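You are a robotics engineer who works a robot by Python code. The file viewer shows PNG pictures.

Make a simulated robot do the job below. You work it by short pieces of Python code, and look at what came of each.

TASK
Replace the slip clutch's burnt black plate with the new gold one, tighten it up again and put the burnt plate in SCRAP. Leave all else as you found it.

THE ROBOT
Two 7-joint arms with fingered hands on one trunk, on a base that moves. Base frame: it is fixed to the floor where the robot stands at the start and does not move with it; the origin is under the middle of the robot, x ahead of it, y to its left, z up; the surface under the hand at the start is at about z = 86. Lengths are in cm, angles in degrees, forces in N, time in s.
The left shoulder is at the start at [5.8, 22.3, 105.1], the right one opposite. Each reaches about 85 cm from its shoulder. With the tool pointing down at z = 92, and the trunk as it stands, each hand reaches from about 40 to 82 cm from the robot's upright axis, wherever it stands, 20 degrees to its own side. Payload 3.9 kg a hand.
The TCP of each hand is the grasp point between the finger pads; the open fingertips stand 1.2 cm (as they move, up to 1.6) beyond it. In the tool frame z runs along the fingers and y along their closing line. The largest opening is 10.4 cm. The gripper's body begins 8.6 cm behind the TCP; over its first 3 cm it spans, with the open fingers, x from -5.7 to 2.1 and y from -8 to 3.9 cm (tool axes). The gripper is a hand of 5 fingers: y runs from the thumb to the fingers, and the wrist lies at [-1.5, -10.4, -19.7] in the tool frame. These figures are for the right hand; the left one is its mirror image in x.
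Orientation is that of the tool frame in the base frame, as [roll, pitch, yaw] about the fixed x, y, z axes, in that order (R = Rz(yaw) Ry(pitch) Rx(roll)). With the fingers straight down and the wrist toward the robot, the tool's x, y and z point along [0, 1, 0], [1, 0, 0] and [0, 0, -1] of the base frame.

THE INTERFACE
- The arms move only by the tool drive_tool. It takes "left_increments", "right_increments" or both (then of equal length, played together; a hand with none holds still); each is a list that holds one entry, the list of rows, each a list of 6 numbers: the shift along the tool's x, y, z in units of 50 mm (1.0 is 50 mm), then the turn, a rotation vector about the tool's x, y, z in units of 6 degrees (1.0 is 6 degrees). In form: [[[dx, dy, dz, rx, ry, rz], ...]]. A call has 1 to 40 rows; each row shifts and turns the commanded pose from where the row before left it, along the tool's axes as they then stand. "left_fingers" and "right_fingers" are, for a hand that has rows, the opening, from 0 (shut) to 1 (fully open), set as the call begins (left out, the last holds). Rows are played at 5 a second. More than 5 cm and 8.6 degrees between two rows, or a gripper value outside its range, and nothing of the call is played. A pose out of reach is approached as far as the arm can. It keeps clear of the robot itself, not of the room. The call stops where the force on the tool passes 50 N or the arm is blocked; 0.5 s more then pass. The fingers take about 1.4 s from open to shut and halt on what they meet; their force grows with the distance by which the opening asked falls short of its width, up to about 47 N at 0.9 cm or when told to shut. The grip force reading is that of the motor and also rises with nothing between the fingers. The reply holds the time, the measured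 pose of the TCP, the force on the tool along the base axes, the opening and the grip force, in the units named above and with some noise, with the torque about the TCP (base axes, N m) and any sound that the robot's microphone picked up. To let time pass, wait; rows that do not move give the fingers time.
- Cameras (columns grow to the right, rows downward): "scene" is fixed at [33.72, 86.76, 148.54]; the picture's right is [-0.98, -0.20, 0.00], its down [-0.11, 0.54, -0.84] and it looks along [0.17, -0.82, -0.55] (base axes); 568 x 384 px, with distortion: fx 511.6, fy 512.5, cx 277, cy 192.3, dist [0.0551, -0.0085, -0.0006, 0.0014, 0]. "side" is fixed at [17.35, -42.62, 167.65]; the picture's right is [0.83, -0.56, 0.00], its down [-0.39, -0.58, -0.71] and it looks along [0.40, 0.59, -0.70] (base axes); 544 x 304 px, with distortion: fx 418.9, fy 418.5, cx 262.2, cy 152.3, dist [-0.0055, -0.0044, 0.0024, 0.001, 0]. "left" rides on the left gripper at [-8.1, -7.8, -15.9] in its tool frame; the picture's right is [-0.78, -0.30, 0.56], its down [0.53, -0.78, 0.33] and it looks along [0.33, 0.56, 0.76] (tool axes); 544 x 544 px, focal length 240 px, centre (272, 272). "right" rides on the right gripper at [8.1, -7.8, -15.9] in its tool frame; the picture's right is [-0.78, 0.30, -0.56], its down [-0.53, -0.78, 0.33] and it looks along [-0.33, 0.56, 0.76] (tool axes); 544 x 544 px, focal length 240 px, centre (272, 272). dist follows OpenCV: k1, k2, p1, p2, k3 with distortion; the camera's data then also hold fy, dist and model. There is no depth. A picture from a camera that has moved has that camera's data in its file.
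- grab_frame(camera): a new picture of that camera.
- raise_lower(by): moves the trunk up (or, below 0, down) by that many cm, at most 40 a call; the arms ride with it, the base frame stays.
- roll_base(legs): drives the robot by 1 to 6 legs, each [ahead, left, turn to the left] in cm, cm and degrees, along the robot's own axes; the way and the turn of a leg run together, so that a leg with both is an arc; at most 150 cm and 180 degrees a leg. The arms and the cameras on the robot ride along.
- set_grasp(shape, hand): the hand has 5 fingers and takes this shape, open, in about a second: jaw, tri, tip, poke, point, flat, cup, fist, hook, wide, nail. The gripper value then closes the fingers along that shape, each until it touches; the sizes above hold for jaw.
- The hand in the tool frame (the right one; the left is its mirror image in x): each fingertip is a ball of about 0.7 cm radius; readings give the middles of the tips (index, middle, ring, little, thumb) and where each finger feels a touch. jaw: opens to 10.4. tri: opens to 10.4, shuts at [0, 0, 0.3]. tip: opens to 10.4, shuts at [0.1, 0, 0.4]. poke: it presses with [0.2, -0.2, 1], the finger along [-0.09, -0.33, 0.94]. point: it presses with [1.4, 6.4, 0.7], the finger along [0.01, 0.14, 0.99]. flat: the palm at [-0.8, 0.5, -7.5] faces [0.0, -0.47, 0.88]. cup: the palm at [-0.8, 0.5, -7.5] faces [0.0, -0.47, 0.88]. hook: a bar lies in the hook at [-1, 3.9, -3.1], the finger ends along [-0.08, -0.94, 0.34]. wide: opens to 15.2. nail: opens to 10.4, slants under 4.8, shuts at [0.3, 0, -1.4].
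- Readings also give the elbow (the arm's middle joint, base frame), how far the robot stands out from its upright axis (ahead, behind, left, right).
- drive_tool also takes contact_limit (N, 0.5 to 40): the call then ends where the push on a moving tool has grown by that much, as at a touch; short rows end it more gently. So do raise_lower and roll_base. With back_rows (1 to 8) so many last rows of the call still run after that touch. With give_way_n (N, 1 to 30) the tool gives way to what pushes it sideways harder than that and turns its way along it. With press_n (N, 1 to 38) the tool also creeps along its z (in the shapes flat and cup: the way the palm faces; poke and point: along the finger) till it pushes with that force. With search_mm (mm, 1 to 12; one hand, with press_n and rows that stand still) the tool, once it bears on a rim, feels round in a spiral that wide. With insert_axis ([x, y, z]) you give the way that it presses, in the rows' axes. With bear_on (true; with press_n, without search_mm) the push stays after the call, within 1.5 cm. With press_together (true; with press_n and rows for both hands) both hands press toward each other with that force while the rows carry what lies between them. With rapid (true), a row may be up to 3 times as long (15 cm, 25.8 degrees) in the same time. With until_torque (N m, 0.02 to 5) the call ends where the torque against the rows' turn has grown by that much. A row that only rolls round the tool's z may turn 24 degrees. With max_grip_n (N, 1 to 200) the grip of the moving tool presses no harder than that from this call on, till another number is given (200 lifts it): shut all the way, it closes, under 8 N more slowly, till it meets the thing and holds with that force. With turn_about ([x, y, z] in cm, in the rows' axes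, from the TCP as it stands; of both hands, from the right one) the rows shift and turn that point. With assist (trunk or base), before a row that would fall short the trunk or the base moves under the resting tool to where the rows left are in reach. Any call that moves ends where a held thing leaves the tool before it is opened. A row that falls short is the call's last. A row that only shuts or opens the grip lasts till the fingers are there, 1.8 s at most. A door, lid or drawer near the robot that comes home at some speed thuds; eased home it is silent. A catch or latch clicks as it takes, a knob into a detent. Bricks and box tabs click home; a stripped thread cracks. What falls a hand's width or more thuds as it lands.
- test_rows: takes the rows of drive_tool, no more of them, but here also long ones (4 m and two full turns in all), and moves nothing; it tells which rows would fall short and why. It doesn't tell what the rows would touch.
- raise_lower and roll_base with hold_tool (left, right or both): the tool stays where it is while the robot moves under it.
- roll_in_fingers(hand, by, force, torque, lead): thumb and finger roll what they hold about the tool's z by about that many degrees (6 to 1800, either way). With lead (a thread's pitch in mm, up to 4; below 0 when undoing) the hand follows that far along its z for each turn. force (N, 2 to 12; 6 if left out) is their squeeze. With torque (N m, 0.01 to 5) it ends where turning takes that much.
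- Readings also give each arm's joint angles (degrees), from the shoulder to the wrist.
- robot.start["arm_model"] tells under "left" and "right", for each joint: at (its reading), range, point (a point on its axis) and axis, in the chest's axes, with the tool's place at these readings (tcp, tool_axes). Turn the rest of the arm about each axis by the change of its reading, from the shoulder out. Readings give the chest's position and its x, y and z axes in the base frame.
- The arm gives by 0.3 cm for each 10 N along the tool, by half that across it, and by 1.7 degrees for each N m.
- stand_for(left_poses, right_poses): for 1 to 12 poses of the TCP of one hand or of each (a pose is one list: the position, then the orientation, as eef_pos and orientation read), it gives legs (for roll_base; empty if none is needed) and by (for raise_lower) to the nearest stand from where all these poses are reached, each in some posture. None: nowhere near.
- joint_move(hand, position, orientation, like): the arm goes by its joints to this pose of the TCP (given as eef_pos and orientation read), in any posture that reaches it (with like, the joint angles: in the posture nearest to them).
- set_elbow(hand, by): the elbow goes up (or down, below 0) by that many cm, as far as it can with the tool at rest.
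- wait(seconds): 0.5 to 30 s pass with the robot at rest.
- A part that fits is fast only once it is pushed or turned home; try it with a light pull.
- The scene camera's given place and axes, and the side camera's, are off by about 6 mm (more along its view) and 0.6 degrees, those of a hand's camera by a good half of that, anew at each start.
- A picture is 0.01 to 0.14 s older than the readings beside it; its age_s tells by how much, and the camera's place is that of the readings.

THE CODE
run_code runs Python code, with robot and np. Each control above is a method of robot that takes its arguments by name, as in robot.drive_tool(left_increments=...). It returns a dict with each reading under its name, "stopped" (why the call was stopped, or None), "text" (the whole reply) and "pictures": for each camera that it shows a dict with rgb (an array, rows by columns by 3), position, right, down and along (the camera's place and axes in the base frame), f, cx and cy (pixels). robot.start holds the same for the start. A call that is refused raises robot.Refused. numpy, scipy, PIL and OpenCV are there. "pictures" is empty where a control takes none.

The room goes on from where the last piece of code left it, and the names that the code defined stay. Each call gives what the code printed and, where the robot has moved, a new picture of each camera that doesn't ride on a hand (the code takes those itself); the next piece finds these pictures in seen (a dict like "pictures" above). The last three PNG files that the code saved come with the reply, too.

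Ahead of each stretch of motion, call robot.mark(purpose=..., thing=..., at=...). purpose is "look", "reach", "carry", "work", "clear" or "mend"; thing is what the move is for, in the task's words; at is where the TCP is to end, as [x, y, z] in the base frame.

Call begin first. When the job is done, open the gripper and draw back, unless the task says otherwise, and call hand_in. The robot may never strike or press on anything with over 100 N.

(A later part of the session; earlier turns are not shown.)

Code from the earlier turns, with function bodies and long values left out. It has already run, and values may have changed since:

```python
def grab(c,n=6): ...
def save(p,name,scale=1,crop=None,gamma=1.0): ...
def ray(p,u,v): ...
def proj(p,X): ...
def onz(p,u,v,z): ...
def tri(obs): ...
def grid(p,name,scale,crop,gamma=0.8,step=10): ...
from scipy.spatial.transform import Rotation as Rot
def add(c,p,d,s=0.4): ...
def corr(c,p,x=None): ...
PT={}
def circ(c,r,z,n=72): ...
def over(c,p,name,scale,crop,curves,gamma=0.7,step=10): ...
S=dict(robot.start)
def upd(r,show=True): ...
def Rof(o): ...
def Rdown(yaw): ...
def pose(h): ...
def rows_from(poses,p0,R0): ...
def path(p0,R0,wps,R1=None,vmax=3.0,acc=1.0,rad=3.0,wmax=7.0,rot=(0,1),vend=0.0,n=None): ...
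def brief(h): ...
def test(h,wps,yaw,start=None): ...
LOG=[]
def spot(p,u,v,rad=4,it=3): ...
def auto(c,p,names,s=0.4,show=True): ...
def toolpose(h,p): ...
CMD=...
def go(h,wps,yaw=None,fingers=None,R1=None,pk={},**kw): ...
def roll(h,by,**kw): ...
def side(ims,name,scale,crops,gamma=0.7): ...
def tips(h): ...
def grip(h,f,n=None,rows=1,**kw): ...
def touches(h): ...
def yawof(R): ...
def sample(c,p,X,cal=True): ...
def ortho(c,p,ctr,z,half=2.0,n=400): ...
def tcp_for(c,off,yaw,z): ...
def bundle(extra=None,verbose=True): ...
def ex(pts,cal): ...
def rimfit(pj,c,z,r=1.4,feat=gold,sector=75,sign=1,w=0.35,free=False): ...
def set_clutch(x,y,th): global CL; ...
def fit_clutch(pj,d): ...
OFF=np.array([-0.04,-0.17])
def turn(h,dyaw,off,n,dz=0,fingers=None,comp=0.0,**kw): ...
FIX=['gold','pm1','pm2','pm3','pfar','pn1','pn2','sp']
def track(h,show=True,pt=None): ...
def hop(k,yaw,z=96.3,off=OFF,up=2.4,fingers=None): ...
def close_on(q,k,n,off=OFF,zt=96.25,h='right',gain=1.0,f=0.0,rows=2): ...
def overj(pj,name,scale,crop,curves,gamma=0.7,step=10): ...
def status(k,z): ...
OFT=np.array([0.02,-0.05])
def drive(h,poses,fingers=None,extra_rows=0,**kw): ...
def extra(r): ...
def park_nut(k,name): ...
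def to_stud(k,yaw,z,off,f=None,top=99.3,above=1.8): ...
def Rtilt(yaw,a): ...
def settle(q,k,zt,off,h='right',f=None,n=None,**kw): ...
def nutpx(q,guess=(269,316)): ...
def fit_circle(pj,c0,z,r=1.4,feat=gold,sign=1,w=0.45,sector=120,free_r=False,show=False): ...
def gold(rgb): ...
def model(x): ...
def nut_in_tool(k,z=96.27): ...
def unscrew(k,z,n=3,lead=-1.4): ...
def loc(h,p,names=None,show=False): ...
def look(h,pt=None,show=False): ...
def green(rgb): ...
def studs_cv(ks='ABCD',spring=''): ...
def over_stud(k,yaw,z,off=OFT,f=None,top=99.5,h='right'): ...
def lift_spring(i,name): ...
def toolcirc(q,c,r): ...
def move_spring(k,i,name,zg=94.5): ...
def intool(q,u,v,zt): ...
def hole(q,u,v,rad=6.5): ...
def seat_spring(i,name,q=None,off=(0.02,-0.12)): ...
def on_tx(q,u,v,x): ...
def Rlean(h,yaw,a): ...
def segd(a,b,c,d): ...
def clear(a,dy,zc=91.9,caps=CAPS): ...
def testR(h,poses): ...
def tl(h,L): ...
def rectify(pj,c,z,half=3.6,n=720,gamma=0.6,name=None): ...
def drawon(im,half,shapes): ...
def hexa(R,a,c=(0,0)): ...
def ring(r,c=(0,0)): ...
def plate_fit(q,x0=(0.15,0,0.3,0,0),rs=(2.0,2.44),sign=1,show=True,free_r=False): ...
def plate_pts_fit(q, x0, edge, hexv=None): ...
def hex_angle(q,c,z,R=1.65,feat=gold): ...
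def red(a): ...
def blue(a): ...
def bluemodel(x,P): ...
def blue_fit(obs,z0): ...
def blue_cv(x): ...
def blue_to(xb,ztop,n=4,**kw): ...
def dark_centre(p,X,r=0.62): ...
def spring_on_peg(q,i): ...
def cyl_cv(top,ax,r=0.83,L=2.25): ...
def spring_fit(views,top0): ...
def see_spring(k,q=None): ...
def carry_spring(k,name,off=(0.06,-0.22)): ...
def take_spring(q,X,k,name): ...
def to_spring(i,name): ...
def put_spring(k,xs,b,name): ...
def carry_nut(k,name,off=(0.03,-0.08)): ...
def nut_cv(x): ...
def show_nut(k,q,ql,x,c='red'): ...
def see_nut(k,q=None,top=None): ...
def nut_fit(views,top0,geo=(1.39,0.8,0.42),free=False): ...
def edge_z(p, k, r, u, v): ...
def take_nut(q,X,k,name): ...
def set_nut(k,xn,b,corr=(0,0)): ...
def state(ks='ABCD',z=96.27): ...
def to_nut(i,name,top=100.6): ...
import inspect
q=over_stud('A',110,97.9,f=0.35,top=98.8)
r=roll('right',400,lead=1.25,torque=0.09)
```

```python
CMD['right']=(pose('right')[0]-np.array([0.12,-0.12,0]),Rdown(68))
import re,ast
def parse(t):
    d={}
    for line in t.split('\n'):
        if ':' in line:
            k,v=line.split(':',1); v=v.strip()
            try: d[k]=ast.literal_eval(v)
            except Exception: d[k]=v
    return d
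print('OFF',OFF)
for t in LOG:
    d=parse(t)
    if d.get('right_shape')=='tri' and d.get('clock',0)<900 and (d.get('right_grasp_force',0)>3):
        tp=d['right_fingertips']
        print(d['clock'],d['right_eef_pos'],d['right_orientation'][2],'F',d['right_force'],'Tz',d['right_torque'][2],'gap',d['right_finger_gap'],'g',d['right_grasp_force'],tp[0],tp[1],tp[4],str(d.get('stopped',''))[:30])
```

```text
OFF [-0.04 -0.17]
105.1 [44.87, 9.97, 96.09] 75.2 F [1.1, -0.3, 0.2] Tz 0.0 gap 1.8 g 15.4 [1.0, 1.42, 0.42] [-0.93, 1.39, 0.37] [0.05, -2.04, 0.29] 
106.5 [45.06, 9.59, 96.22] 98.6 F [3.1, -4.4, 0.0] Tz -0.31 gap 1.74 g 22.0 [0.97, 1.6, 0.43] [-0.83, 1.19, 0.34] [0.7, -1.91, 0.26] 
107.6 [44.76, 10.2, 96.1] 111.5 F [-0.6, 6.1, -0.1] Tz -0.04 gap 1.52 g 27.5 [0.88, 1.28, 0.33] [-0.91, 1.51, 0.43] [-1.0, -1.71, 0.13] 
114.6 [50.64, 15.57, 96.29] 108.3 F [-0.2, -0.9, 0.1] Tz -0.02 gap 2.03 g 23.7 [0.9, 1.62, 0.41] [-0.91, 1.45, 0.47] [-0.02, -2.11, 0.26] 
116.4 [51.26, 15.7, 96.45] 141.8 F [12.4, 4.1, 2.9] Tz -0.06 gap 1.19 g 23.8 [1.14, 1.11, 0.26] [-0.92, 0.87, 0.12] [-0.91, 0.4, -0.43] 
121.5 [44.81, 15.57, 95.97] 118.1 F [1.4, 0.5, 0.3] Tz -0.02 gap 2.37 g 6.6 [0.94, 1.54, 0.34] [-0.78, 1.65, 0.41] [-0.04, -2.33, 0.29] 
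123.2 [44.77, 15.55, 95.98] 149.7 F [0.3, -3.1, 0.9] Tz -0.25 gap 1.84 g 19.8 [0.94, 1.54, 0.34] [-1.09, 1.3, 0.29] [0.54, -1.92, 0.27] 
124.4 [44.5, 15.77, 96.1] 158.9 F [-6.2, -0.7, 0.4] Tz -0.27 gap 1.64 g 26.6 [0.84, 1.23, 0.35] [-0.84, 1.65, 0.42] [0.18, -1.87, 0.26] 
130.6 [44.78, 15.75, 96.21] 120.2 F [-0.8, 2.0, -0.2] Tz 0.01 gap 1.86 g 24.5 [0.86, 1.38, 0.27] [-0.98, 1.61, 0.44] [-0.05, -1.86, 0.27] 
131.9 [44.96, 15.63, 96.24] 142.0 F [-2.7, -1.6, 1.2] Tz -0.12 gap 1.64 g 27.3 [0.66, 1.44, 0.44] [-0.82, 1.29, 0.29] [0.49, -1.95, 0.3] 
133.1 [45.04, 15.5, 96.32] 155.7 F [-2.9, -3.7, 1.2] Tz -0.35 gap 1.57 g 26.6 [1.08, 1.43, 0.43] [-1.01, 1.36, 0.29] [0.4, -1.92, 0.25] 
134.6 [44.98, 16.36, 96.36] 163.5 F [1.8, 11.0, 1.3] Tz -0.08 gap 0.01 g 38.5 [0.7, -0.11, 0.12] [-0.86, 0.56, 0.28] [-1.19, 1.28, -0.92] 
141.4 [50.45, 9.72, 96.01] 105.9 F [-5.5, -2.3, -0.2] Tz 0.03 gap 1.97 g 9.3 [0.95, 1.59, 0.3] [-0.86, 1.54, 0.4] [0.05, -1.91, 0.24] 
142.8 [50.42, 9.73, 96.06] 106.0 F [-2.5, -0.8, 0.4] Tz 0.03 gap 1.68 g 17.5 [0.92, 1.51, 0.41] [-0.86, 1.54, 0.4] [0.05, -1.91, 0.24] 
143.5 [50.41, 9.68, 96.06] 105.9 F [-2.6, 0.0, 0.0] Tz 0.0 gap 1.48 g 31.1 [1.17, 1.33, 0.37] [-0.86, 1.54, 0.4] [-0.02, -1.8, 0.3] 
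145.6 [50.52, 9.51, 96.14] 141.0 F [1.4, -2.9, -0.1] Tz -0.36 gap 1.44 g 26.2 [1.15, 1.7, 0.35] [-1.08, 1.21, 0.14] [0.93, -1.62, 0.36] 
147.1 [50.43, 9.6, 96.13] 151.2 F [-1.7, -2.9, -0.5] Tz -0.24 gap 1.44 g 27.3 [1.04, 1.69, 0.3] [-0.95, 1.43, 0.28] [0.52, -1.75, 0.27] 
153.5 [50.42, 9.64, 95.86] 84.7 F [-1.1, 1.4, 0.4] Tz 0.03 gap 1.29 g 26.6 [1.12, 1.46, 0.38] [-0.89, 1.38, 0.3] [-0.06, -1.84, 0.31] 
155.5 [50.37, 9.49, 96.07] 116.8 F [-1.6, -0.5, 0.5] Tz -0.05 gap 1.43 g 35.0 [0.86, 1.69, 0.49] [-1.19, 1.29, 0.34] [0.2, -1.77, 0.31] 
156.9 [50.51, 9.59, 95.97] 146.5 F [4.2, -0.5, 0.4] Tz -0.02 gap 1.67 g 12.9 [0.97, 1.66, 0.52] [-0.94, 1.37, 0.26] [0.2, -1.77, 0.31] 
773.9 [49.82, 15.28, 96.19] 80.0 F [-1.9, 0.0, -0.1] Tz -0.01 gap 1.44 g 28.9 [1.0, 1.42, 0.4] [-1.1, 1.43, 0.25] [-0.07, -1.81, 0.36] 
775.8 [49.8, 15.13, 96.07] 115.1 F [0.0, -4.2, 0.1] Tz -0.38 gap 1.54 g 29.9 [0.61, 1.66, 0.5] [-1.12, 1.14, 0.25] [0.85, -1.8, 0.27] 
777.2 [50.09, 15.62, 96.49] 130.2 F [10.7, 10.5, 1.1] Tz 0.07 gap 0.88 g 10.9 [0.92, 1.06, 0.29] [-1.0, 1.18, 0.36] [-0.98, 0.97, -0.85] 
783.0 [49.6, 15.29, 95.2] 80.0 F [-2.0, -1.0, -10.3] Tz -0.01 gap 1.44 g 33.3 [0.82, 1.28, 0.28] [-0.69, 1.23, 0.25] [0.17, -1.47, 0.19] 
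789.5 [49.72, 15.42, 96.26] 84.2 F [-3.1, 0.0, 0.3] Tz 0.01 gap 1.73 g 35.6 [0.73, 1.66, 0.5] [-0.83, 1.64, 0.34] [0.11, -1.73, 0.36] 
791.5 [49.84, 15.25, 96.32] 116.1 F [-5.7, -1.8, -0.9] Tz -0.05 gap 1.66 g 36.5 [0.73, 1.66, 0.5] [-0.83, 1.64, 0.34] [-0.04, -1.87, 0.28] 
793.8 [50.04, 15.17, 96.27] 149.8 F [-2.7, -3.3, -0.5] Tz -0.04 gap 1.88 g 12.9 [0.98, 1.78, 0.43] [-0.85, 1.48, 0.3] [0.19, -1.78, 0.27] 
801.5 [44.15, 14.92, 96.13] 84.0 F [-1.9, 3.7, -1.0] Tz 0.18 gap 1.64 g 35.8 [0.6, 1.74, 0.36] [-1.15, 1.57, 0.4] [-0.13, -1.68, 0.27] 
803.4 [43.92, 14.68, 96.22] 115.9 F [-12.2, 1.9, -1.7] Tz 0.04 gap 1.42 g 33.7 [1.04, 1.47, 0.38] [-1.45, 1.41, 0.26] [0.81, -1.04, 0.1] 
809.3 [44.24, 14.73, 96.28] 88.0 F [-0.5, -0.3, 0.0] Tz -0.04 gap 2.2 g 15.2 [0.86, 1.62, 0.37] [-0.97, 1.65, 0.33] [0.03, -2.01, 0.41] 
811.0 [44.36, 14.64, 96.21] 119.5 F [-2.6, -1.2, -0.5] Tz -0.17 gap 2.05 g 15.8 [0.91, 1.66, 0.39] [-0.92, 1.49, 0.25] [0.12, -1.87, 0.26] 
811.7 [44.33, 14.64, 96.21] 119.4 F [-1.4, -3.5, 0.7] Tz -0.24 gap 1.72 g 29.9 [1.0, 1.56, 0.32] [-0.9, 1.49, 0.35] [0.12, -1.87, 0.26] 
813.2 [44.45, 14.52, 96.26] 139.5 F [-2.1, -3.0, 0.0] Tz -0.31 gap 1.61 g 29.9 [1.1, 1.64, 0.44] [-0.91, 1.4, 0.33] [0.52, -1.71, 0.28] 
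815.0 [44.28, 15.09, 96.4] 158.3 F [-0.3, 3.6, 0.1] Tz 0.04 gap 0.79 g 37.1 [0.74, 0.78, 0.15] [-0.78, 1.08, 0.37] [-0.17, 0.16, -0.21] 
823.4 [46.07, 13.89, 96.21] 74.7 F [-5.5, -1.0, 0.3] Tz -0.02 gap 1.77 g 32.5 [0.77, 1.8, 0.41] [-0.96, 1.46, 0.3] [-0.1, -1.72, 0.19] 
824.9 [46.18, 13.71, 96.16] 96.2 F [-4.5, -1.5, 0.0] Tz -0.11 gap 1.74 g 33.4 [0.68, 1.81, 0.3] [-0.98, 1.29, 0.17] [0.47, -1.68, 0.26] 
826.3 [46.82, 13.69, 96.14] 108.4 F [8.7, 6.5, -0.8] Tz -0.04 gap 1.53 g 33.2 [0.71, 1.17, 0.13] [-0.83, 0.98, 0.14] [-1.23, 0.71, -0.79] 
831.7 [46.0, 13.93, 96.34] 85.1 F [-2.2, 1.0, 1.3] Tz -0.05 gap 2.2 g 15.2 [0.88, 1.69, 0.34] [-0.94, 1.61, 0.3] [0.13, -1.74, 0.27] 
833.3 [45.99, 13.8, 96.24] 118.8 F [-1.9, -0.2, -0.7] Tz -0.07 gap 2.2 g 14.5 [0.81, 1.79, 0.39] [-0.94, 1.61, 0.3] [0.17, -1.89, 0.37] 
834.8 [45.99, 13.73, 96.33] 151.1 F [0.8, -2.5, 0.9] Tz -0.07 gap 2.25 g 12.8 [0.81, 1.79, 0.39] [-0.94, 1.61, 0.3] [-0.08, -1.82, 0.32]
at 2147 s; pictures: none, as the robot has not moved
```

```python
robot.mark(purpose="reach", thing="first thumb nut", at=[51.6,14.4,96.15])
p0=CMD['right'][0]
go('right',[[p0[0],p0[1],97.8],[51.7,14.4,99.0]],yaw=95,pk=dict(vmax=2,acc=0.7,rad=1.0,rot=(0.45,1.0)))
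r=upd(robot.set_grasp(shape='tri',hand='right')); LOG.append(r['text']); brief('right')
OT=np.array([-0.15,-0.17])
t=tcp_for(PT['A'],OT,128,97.9)
go('right',[t],yaw=128,fingers=0.36,pk=dict(vmax=1,acc=0.5,n=6),extra_rows=1)
q=look('right',PT['A']); tips('right')
state('ABCD',96.22)
```

```text
right t 2149.4 pos [51.81, 14.38, 99.19] ori [-179.7, 0.0, 95.0] F [-0.1, 0.4, 0.9] T [0.0, 0.0, 0.02] gap 3.41 grip 0.0 stopped None
    err [ 0.11 -0.02  0.19]
right t 2150.3 pos [51.86, 14.34, 99.16] ori [-179.6, 0.0, 95.3] F [0.5, 0.2, -0.5] T [0.01, 0.01, 0.0] gap 9.26 grip 0.1 stopped None
right t 2152.1 pos [51.65, 14.65, 97.98] ori [-179.6, 0.0, 128.1] F [-1.0, -0.4, 0.5] T [0.01, -0.02, -0.05] gap 3.84 grip 0.1 stopped None
    err [0.02 0.05 0.08]
    seen tool [51.56 14.64 97.92] [-179.7   -0.   128.1] marks ['gold', 'pm1', 'pm3', 'pfar'] ('target in tool', [-0.22, -0.13, 1.82])
    tips [0.9, 2.42, 0.4] [0.01, -2.74, 0.28] touch [] []
   tops [('A', (96.191, 19)), ('B', (96.234, 2)), ('C', (96.177, 19)), ('D', (96.112, 10))]
at 2152 s; pictures: scene, side, l.png
```

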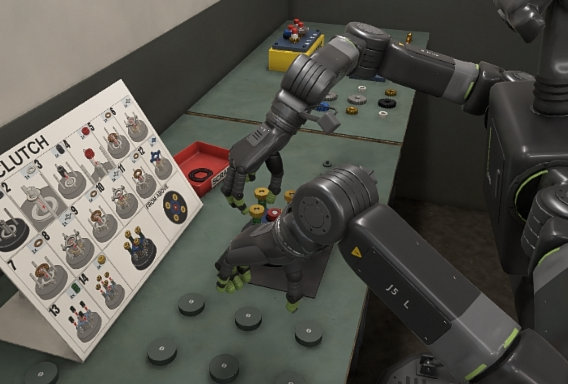

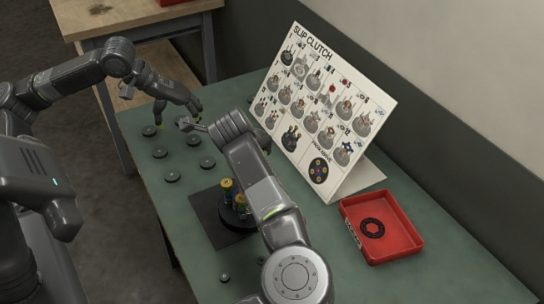

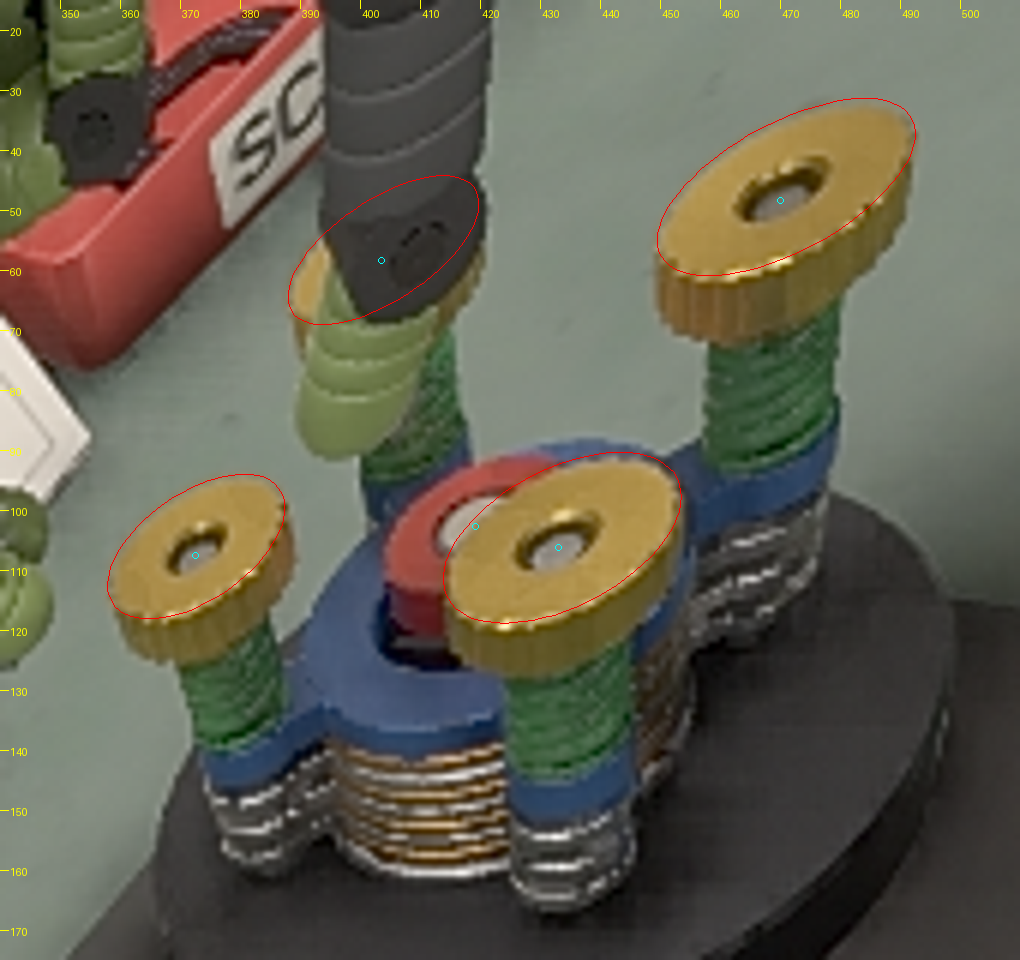

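```python
settle(q,'A',96.12,OT)
q=look('right',PT['A'])
close_on(q,'A',30,off=OT,zt=96.12,f=0.085,rows=3)
q=look('right',PT['A'])
state('ABCD',96.22)
```

```text
right t 2153.2 pos [51.71, 14.38, 96.17] ori [-179.6, 0.0, 128.1] F [0.1, 0.6, 0.2] T [0.0, -0.02, 0.01] gap 3.81 grip 0.1 stopped None
    err [ 0.02 -0.18  0.07]
    seen tool [51.67 14.54 96.05] [-179.7   -0.1  128.1] marks ['gold', 'pm1', 'pm3', 'pfar'] ('target in tool', [-0.07, -0.16, -0.05])
right t 2154.5 pos [51.67, 14.39, 96.21] ori [-179.6, 0.0, 128.1] F [-1.0, -0.6, -0.2] T [0.0, 0.01, 0.0] gap 1.72 grip 29.6 stopped None
    err [ 0.02 -0.23  0.03]
    tips [0.79, 1.34, 0.38] [-0.13, -2.0, 0.29] touch ['right_touch: [[0.72, 1.02, 0.41], [-0.73, 1.11, 0.31], -, -, [0.04, -1.49, 0.25]]'] ['right_mean force: [-0.78, -0.75, 0.07]']
    seen tool [51.62 14.54 96.07] [-179.7   -0.1  128.2] marks ['gold', 'pm1', 'pm2', 'pfar'] ('target in tool', [-0.1, -0.13, -0.03])
   tops [('A', (96.183, 19)), ('B', (96.279, 1)), ('C', (96.178, 20)), ('D', (96.123, 10))]
at 2155 s; pictures: scene, side, l.png
```

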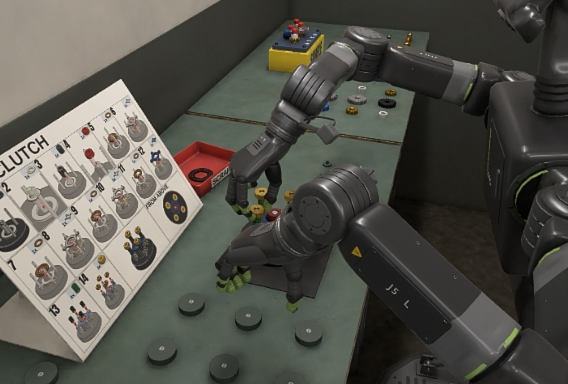

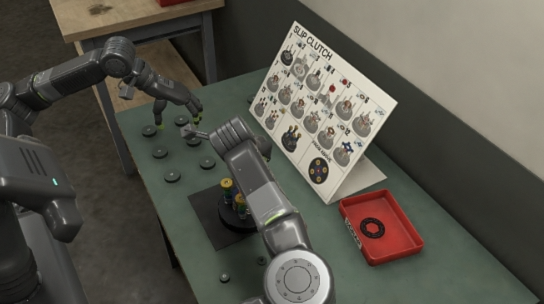

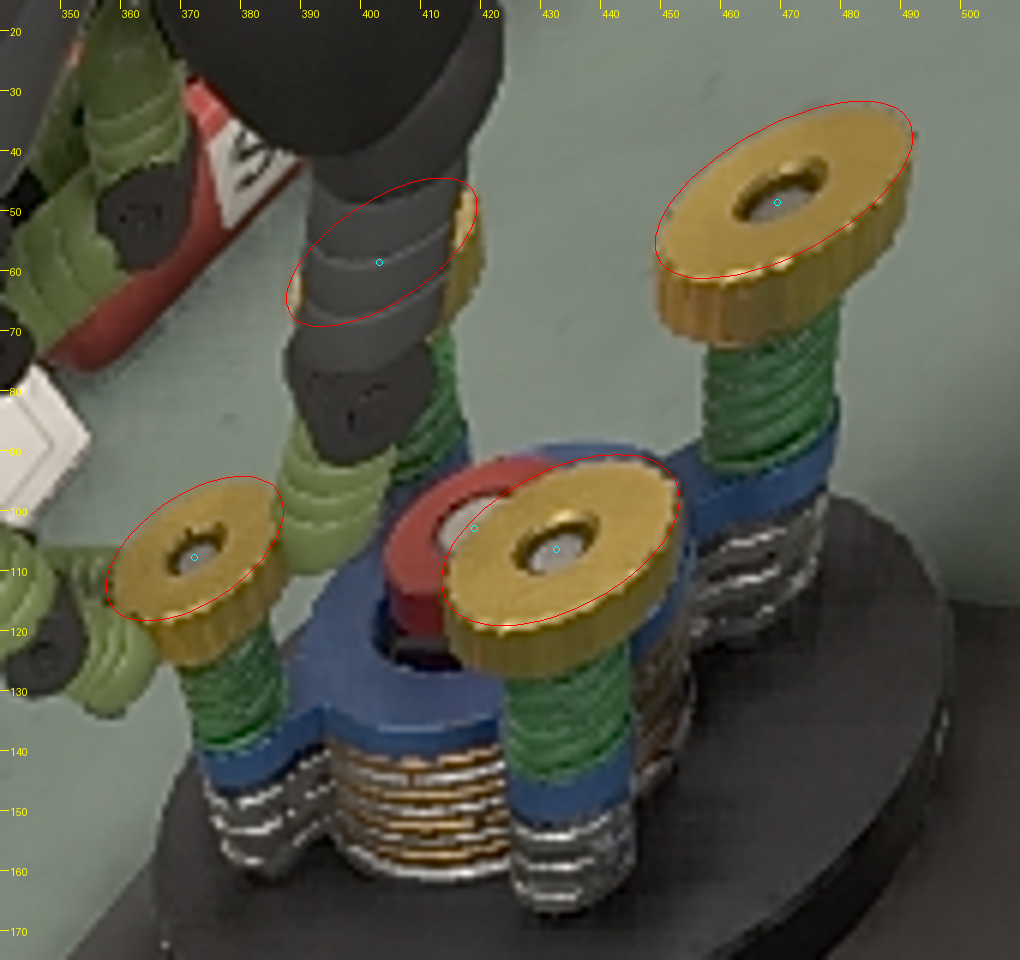

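```python
robot.mark(purpose="work", thing="first thumb nut", at=[51.6,14.4,96.12])
r=turn('right',-48,OT,12,until_torque=0.26)
q=look('right',PT['A'])
state('ABCD',96.22)
```

```text
right t 2158.3 pos [52.24, 14.79, 96.27] ori [179.8, -0.2, 80.2] F [11.7, 10.4, 0.3] T [0.02, -0.02, 0.04] gap 0.59 grip 8.5 stopped None
    err [0.44 0.27 0.09]
    tips [0.76, 0.6, 0.27] [1.09, 0.2, -0.31] touch ['right_touch: [-, [-0.77, 0.64, 0.45], -, -, -]'] []
    seen tool [52.14 14.9  96.31] [179.9  -0.2  80.1] marks ['gold'] ('target in tool', [-0.62, -0.46, 0.2])
   tops [('A', (96.25, 7)), ('B', (96.22, 19)), ('C', (96.211, 19)), ('D', (96.271, 9))]
at 2158 s; pictures: scene, side, l.png
```

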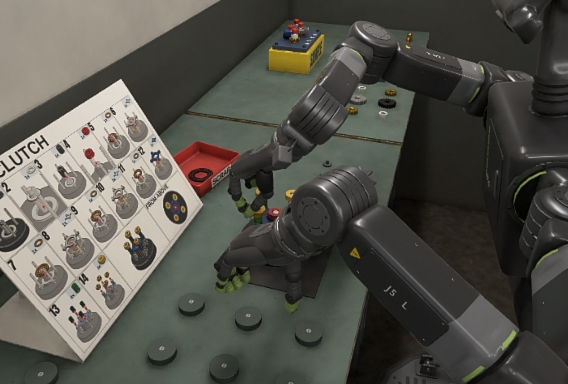

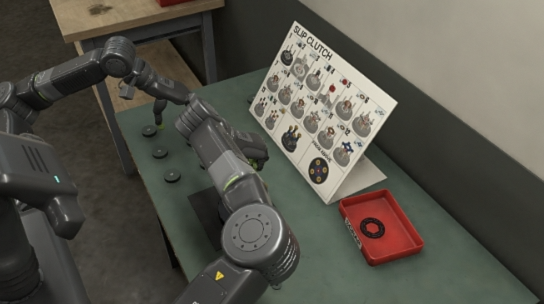

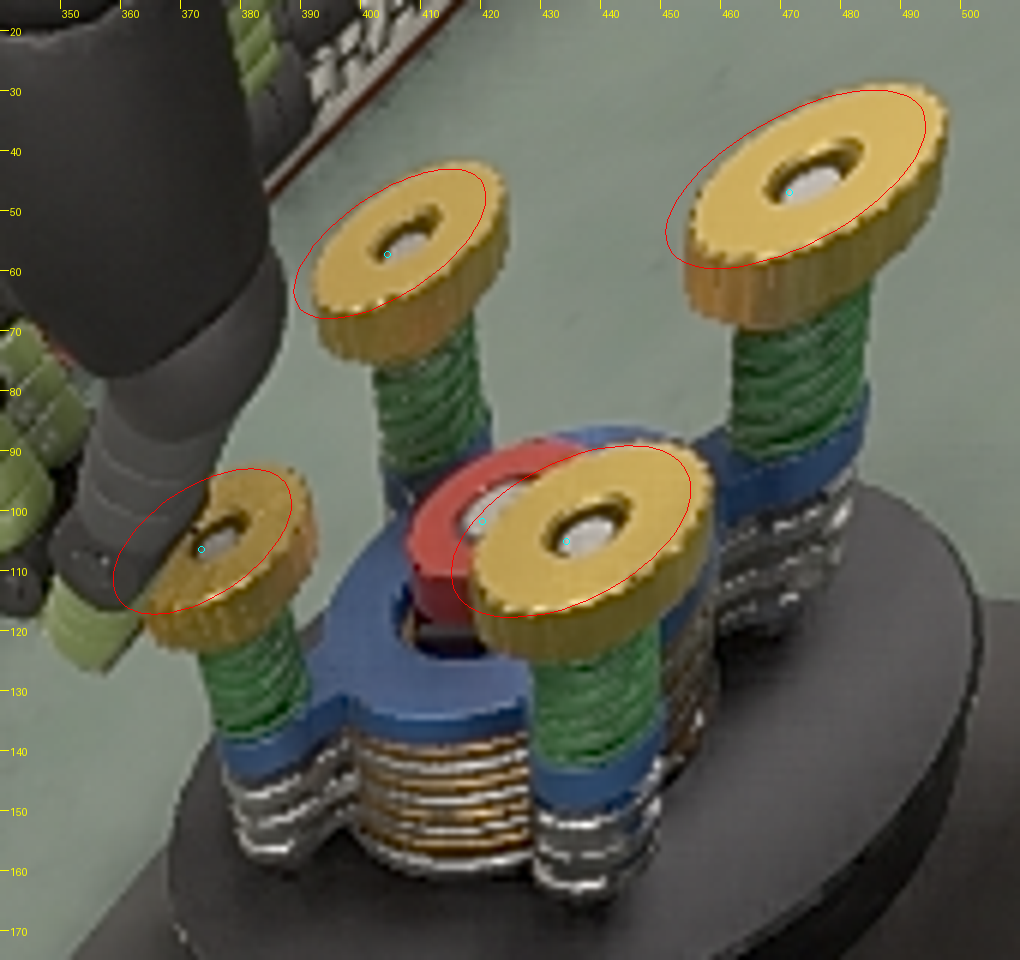

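```python
print(LOG[-1][-900:])
robot.mark(purpose="mend", thing="first thumb nut", at=[51.7,14.4,96.2])
grip('right',0.37,rows=3)
ql=state('ABCD',96.22)
```

```text
4, 0.24]]
left_joint angles: [98.5, 82.7, -64.6, 113.5, 95.0, -76.2, 7.5]
left_elbow: [11.39, 54.82, 106.49]
right_eef_pos: [52.24, 14.79, 96.27]
right_orientation: [179.8, -0.2, 80.2]
right_force: [11.7, 10.4, 0.3]
right_torque: [0.02, -0.02, 0.04]
right_finger_gap: 0.59
right_grasp_force: 8.5
right_shape: tri
right_fingertips: [[0.76, 0.6, 0.27], [-0.79, 1.19, 0.29], [-2.53, -0.37, -6.61], [-3.63, -0.56, -7.03], [1.09, 0.2, -0.31]]
right_touch: [-, [-0.77, 0.64, 0.45], -, -, -]
right_joint angles: [118.1, -8.9, -93.4, 75.3, -107.5, 90.5, -86.4]
right_elbow: [35.86, -15.42, 116.2]
right joints allow a turn about the tool's z of: [30.0, -70.0]
trunk travel left (down, up): [-18.2, 21.0]
robot x, y, heading: [0.02, 0.06, 0.0]
stands out: [57.3, 42.0, 61.8, 28.1]
chest position: [1.94, 0.45, 106.37]
chest axes: [[0.9871, -0.0007, -0.1603], [-0.0001, 1.0, -0.0047], [0.1603, 0.0046, 0.9871]]
right t 2161.5 pos [52.55, 15.08, 96.43] ori [179.6, -0.7, 79.8] F [0.1, 0.2, 0.0] T [-0.01, 0.0, -0.02] gap 3.96 grip 0.0 stopped None
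    err [0.75 0.56 0.25]
    tips [0.9, 2.62, 0.37] [0.04, -2.82, 0.32] touch [] ['right_mean force: [2.31, 1.9, 0.23]']
   tops [('A', (96.109, 12)), ('B', (96.225, 17)), ('C', (96.207, 19)), ('D', (96.276, 9))]
at 2162 s; pictures: scene, side, l.png
```

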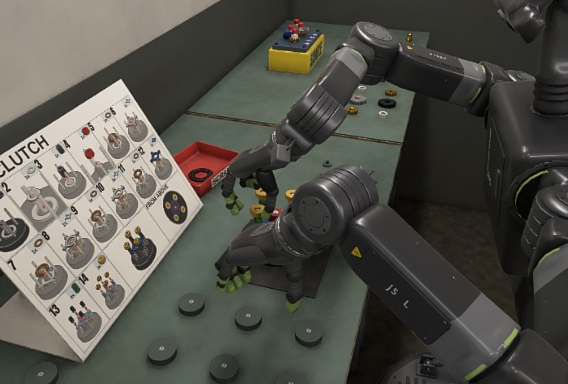

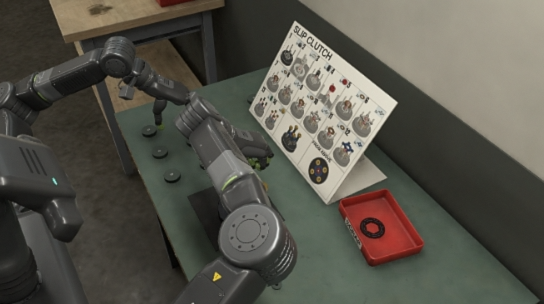

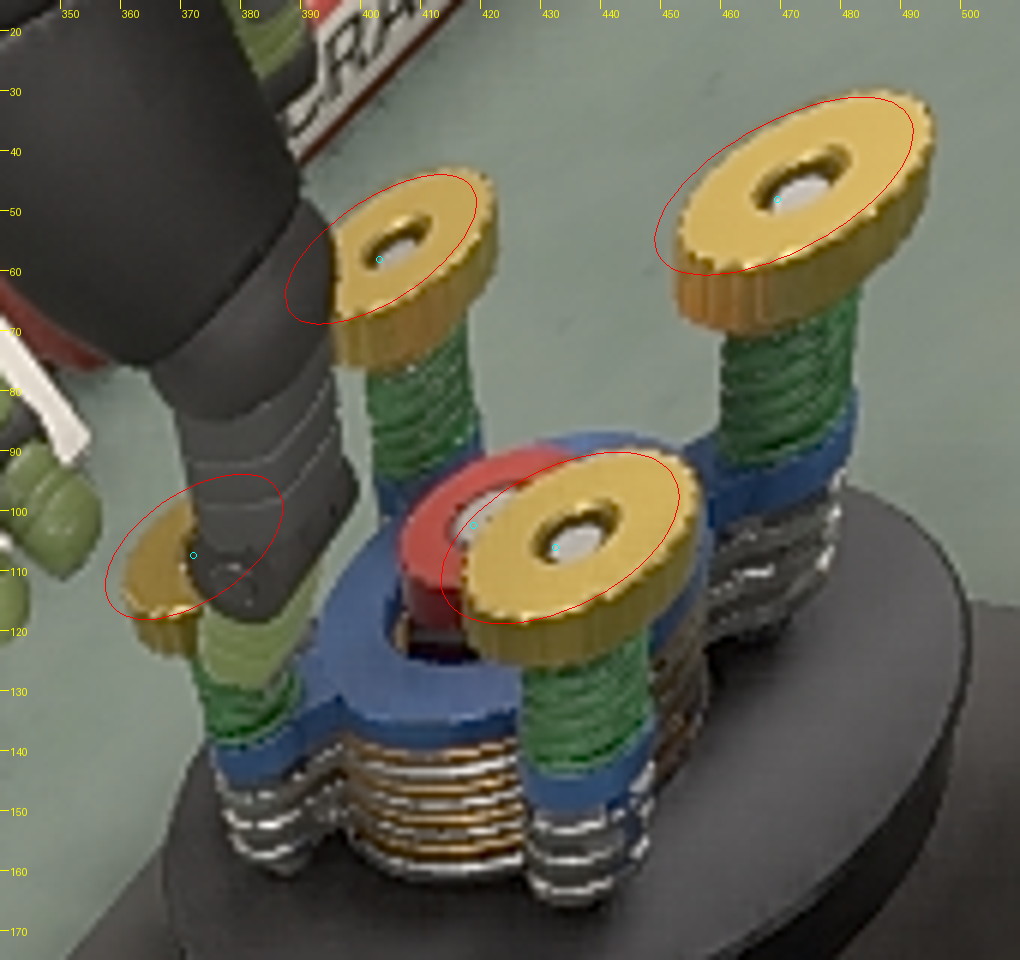

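```python
qr=look('right',PT['A'])
pr=grab('right',3); qr['rgb']=pr['rgb']
uv=proj(qr,np.array([PT[k] for k in 'ABCDO'])); print(uv)
u0,v0=uv.mean(0)
overj(qr,'r.png',4,(int(u0-120),int(v0-120),int(u0+120),int(v0+120)),[(PT[k],'cyan') for k in 'ABCDO']+[(circ(PT[k],1.39,96.2),'red') for k in 'ABCD'])
for t in LOG:
    if 'fingers rolled' in t:
        d=parse(t)
        if d['clock']<900: print(d['clock'],d['right_shape'],d['right_orientation'][2],d['fingers rolled'],d['strokes'],d.get('stopped'))
```

```text
    seen tool [52.48 15.13 96.31] [179.5  -0.7  79.7] marks ['gold'] ('target in tool', [-0.9, -0.75, 0.19])
[[273.70618681 330.15315024]
 [325.8172565  342.8848978 ]
 [327.41480771 415.65091382]
 [267.29015131 412.278853  ]
 [283.17849425 373.57967922]]
77.0 tip 106.2 -360.0 7 None
232.8 tip 107.9 -360.0 6 None
298.6 tip 128.1 -380.0 6 None
364.6 tip 128.1 -360.0 6 None
428.4 tip 128.1 -360.0 6 it has come off its thread and is still held
502.8 tip 139.9 -370.0 6 None
565.5 tip 139.5 -360.0 6 None
630.2 tip 138.6 -360.0 6 None
698.0 tip 138.4 -360.0 6 None
719.4 tip 138.7 -120.0 2 it has come off its thread and is still held
765.3 tip 143.3 -121.0 3 it has come off its thread and is still held
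at 2162 s; pictures: r.png
```

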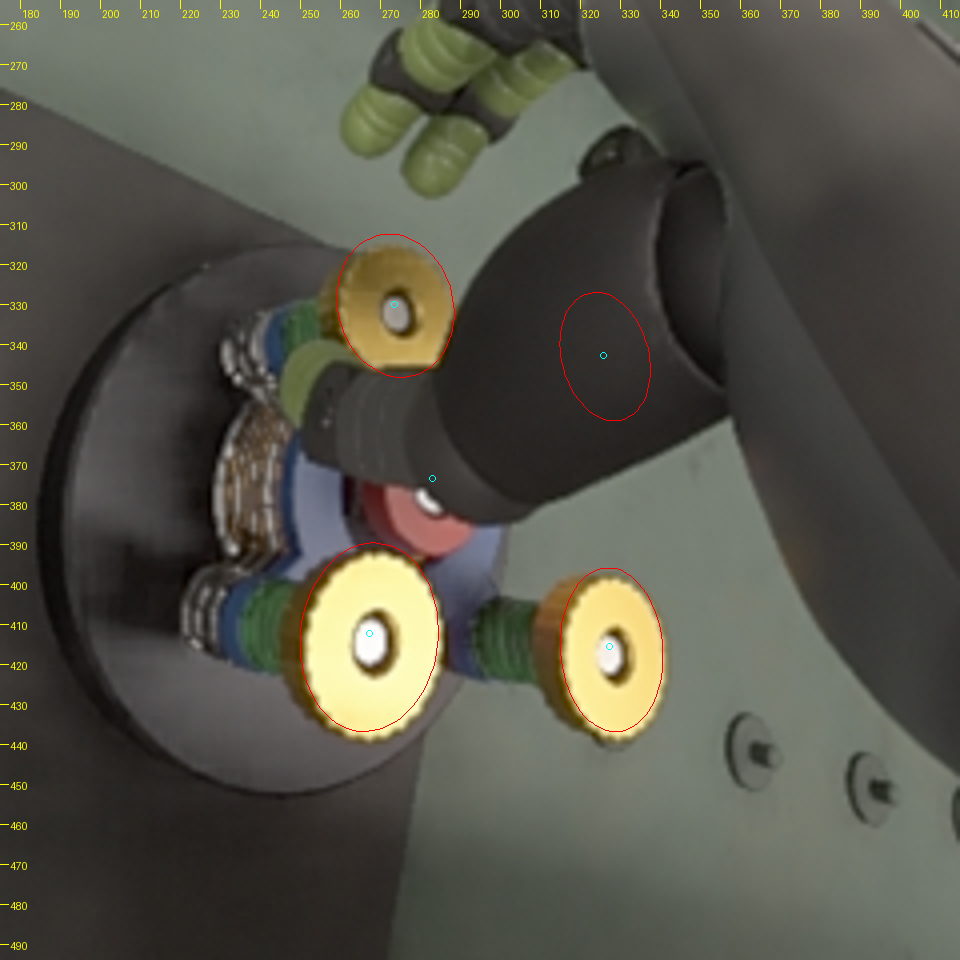

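```python
def spotfit(q,ks='ABCD',upd_=True):
    """clutch pose from the stud ends that show in the nuts' holes (right camera)"""
    a=q['rgb'].astype(float); d={}
    for k in ks:
        u,v=proj(q,PT[k])[0]
        x0,y0=int(u)-9,int(v)-9
        w=a[y0:y0+19,x0:x0+19]
        if w.shape[:2]!=(19,19): continue
        m=(w[...,2]/(w[...,0]+1)>0.86)&(w.min(2)>110)
        from scipy import ndimage as ndi
        lab,n=ndi.label(m)
        best=None
        for i in range(1,n+1):
            yy,xx=np.nonzero(lab==i)
            if 12<len(yy)<130 and yy.min()>0 and xx.min()>0 and yy.max()<18 and xx.max()<18:
                c=np.array([x0+xx.mean()+.5,y0+yy.mean()+.5]); e=np.hypot(c[0]-u,c[1]-v)
                if best is None or e<best[0]: best=(e,c)
        if best is not None: d[k]=onz(q,*best[1],96.1) if False else best[1]
    return d
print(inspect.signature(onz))
d=spotfit(qr); print(d)
for k in 'ACD': print(k,'right',np.round(fit_circle(qr,PT[k]+[-0.2,0,0],96.2,sector=85,show=True),2))
pl=grab('left',3); ql,tp,tR=loc('left',pl,FIX); ql['rgb']=pl['rgb']
for k in 'BCD': print(k,'left',np.round(fit_circle(ql,PT[k]+[-0.2,0,0],96.2,sector=85,show=True),2), np.round(PT[k],2))
```

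```text
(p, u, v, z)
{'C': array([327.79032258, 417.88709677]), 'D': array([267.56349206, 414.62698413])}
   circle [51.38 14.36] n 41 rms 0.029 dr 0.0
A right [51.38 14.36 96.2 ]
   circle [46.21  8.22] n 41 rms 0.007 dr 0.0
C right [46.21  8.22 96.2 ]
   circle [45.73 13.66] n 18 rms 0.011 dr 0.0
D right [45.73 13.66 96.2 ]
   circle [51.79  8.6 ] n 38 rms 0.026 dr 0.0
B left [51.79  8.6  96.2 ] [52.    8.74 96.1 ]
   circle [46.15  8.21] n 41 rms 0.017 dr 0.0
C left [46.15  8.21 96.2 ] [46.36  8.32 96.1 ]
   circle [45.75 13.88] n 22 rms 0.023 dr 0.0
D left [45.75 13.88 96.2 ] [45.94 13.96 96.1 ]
at 2162 s; pictures: none, as the robot has not moved
```

```python
set_clutch(48.77,11.24,49.1)
OT=np.array([-0.12,-0.17])
t=tcp_for(PT['A'],OT,130,96.12)
t0=tcp_for(PT['A'],OT,85,96.15)
print('CMD',CMD['right'][0],'target',t)
go('right',[t],yaw=130,fingers=0.34,pk=dict(vmax=0.5,acc=0.3,n=9),extra_rows=1)
q=look('right',PT['A']); tips('right')
q['rgb']=grab('right',2)['rgb']
c=fit_circle(q,PT['A'],96.2,sector=85,show=True); print('nut in tool',np.round(q['tR'].T@(c-q['tp']),2))
state('ABCD',96.22)
```

```text
CMD [51.80081405 14.51742058 96.17575971] target [51.4420563 14.4646131 96.12     ]
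right t 2163.6 pos [51.57, 14.46, 96.08] ori [-179.4, -0.1, 130.3] F [0.5, 0.1, 0.1] T [0.02, 0.01, 0.01] gap 3.4 grip 0.1 stopped None
    err [ 0.13 -0.   -0.04]
    seen tool [51.51 14.55 95.88] [-179.6   -0.1  130.3] marks ['gold', 'pm1', 'pfar', 'pn1'] ('target in tool', [-0.14, -0.28, -0.22])
    tips [0.9, 2.48, 0.39] [0.0, -2.59, 0.24] touch [] []
   circle [51.31 14.3 ] n 40 rms 0.035 dr 0.0
nut in tool [-0.05 -0.31 -0.31]
   tops [('A', (96.186, 19)), ('B', (96.249, 4)), ('C', (96.192, 20)), ('D', (96.172, 11))]
at 2164 s; pictures: scene, side, l.png
```

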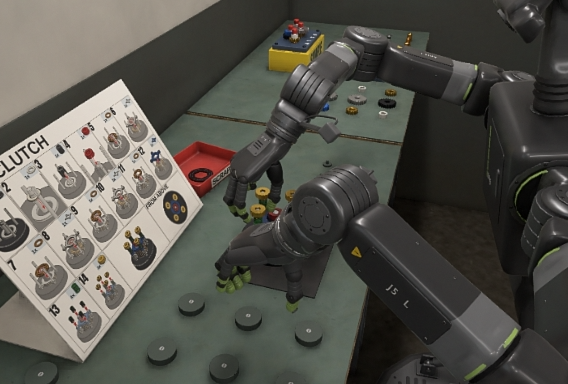

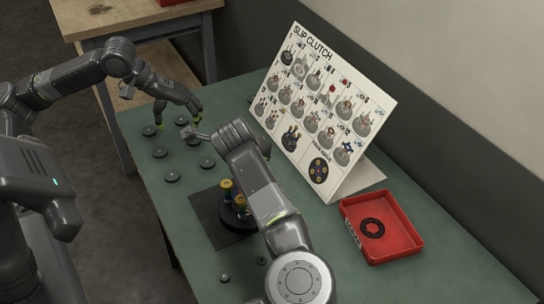

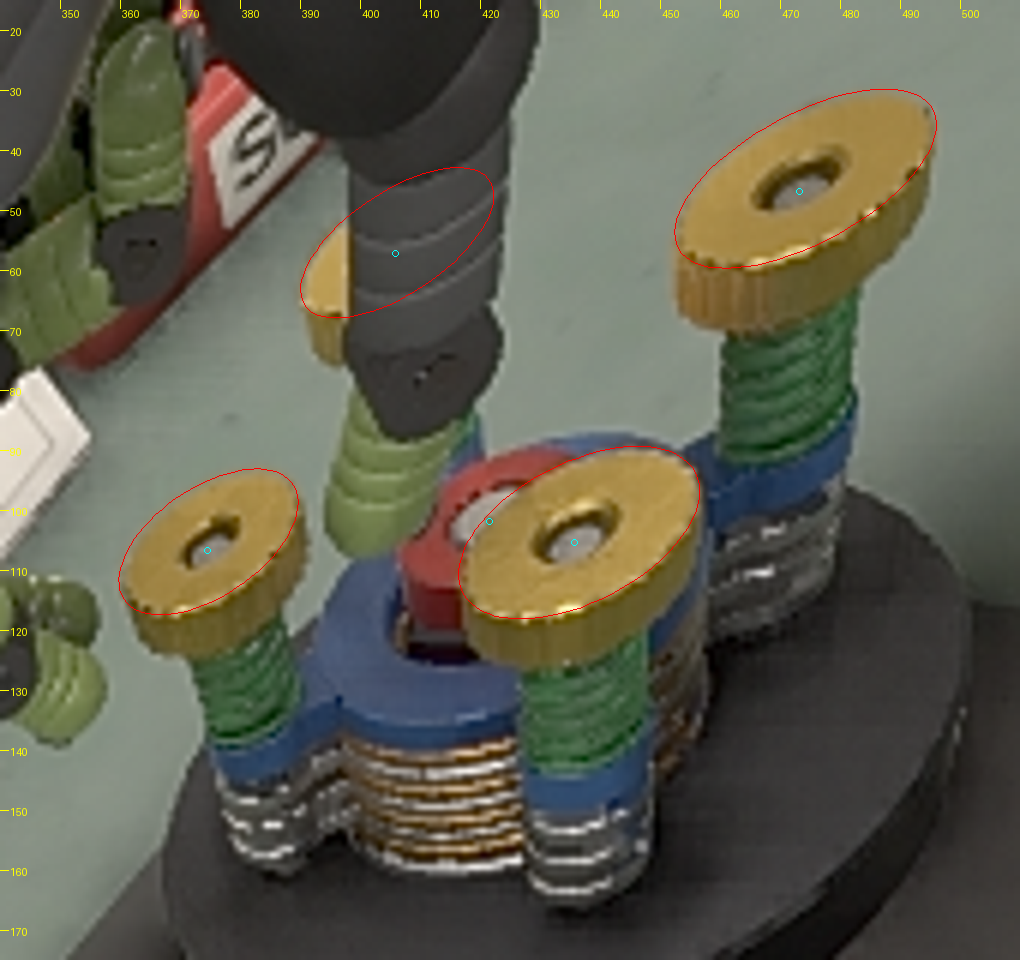

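```python
close_on(q,'A',21,off=OT,zt=96.1,f=0.11,rows=3)
robot.mark(purpose="work", thing="first thumb nut", at=[51.45,14.4,96.12])
def rep(h='right',k=None):
    p,R=pose(h); F=np.array(S[h+'_force']); T=np.array(S[h+'_torque']); tp=S[h+'_fingertips']
    q,_,_=loc(h,grab(h,1),FIX)
    e=q['tR'].T@(PT[k]-q['tp']) if k else None
    print('  >> yaw',S[h+'_orientation'][2],'Tz',T[2],'Ftool',np.round(R.T@F,1),'g',S[h+'_grasp_force'],'tips',tp[0],tp[1],tp[4],'nut',np.round(e,2))
    return R.T@F,T[2],e
def seg(k,dyaw,off,n=3,sh=(0,0),h='right',**kw):
    p0,R0=CMD[h]; o=np.array([off[0],off[1],0.]); c=p0+R0@o; ps=[]
    for f in np.arange(1,n+1)/n:
        R=Rot.from_euler('z',dyaw*f,degrees=True).as_matrix()@R0
        ps.append((c-R@o+R@np.array([sh[0],sh[1],0.])*f,R))
    import io,contextlib
    with contextlib.redirect_stdout(io.StringIO()): r=drive(h,ps,**kw)
    if r['stopped']: print('stopped',r['stopped'])
    if 'sound' in r['text'] or 'heard' in r['text']: print([l for l in r['text'].split('\n') if 'sound' in l or 'heard' in l])
    return rep(h,k)
rep('right','A')
F,T,e=seg('A',-16,OT,4)
```

```text
right t 2164.9 pos [51.28, 14.35, 96.32] ori [-179.3, -0.2, 130.2] F [-3.9, -1.4, -0.2] T [0.02, -0.01, 0.02] gap 2.16 grip 21.1 stopped None
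    err [-0.09 -0.03 -0.02]
    tips [0.89, 1.49, 0.29] [-0.01, -1.72, 0.29] touch ['right_touch: [[0.43, 1.18, 0.33], [-0.79, 1.41, 0.33], -, -, [-0.11, -1.32, 0.16]]'] ['right_mean force: [-2.64, -1.42, -0.02]']
  >> yaw 130.2 Tz 0.02 Ftool [ 1.4 -3.9  0.3] g 21.1 tips [0.89, 1.49, 0.29] [-0.92, 1.84, 0.29] [-0.01, -1.72, 0.29] nut [-0.24  0.08  0.03]
  >> yaw 114.3 Tz 0.1 Ftool [ 1.9 -5.2 -0.3] g 20.7 tips [0.8, 1.56, 0.29] [-0.8, 1.88, 0.34] [-0.41, -1.76, 0.27] nut [-0.37  0.06  0.11]
at 2166 s; pictures: scene, side
```

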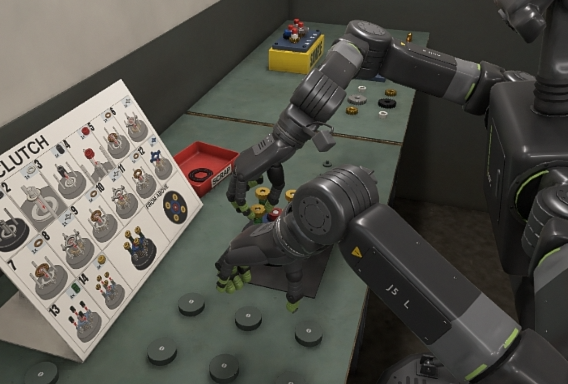

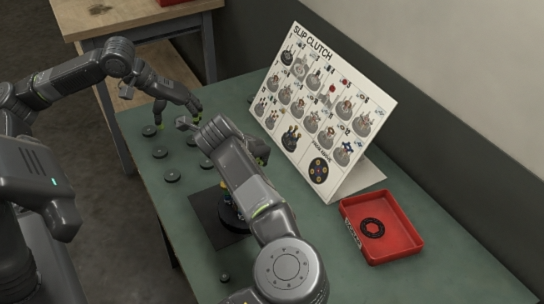

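```python
F,T,e=seg('A',-12,OT,3,sh=(0.0,-0.06))
if S['right_fingertips'][4][0]>-0.8 and abs(F[:2]).max()<8: F,T,e=seg('A',-9,OT,3)
```

```text
>> yaw 102.8 Tz 0.2 Ftool [ 0.3 -3.7  0.3] g 20.7 tips [0.87, 1.52, 0.34] [-0.9, 1.79, 0.29] [-0.27, -1.71, 0.2] nut [-0.31  0.12  0.07]
  >> yaw 93.8 Tz 0.09 Ftool [ 5.5 -1.1  0.4] g 21.1 tips [0.93, 1.57, 0.32] [-0.9, 1.79, 0.29] [0.73, -1.46, 0.18] nut [-0.21  0.12  0.16]
at 2168 s; pictures: scene, side
```

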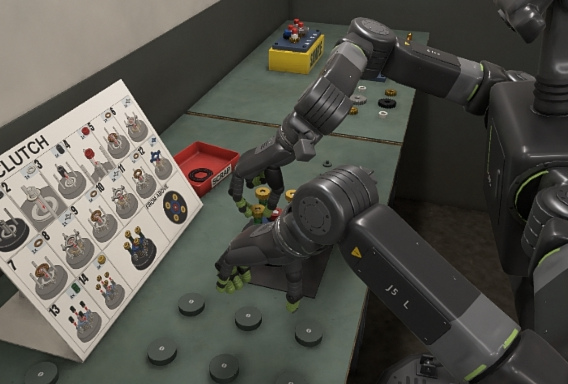

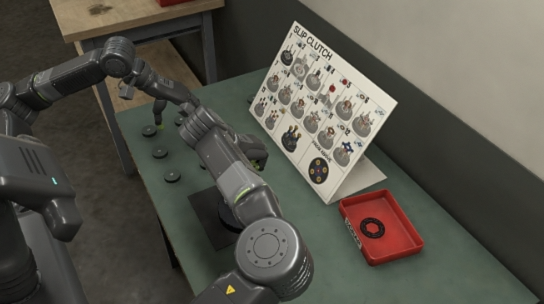

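```python
def regrip(k,yaw,off,z=96.05,h='right',f=0.33,n=8):
    p0,R0=CMD[h]; t=tcp_for(PT[k],off,yaw,z)
    ps=[(p0,R0)]+path(p0,R0,[t],Rdown(yaw),vmax=0.5,acc=0.3,n=n)
    drive(h,ps,f,extra_rows=1)
    q=look(h,PT[k]); return q
OT=np.array([0.15,-0.2])
q=regrip('A',128,OT,96.15)
close_on(q,'A',24,off=OT,zt=96.05,f=0.10,rows=3,gain=0.6)
rep('right','A')
ql=state('ABCD',96.2)
```

```text
right t 2171.7 pos [51.62, 14.25, 96.19] ori [-179.5, -0.1, 128.0] F [-0.5, 0.0, -0.1] T [0.0, -0.01, 0.05] gap 3.35 grip 0.0 stopped None
    err [-0.02 -0.02  0.04]
    seen tool [51.6  14.33 96.13] [-179.5   -0.   128. ] marks ['gold', 'pm1', 'pfar'] ('target in tool', [0.08, -0.21, 0.04])
right t 2173.3 pos [51.56, 14.34, 96.05] ori [-179.4, -0.1, 128.0] F [-4.5, -3.2, -0.4] T [0.0, 0.01, 0.01] gap 2.01 grip 24.1 stopped None
    err [-0.1   0.11 -0.02]
    tips [0.78, 1.46, 0.4] [0.02, -1.89, 0.36] touch ['right_touch: [[0.63, 1.14, 0.31], [-0.66, 1.07, 0.2], -, -, [0.0, -1.4, 0.36]]'] ['right_mean force: [-5.15, -3.09, 0.24]']
  >> yaw 128.0 Tz 0.01 Ftool [ 0.2 -5.5  0.5] g 24.1 tips [0.78, 1.46, 0.4] [-0.95, 1.51, 0.23] [0.02, -1.89, 0.36] nut [0.01 0.17 0.13]
   tops [('A', (96.149, 19)), ('B', (96.282, 1)), ('C', (96.171, 20)), ('D', (96.121, 10))]
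at 2173 s; pictures: scene, side, l.png
```

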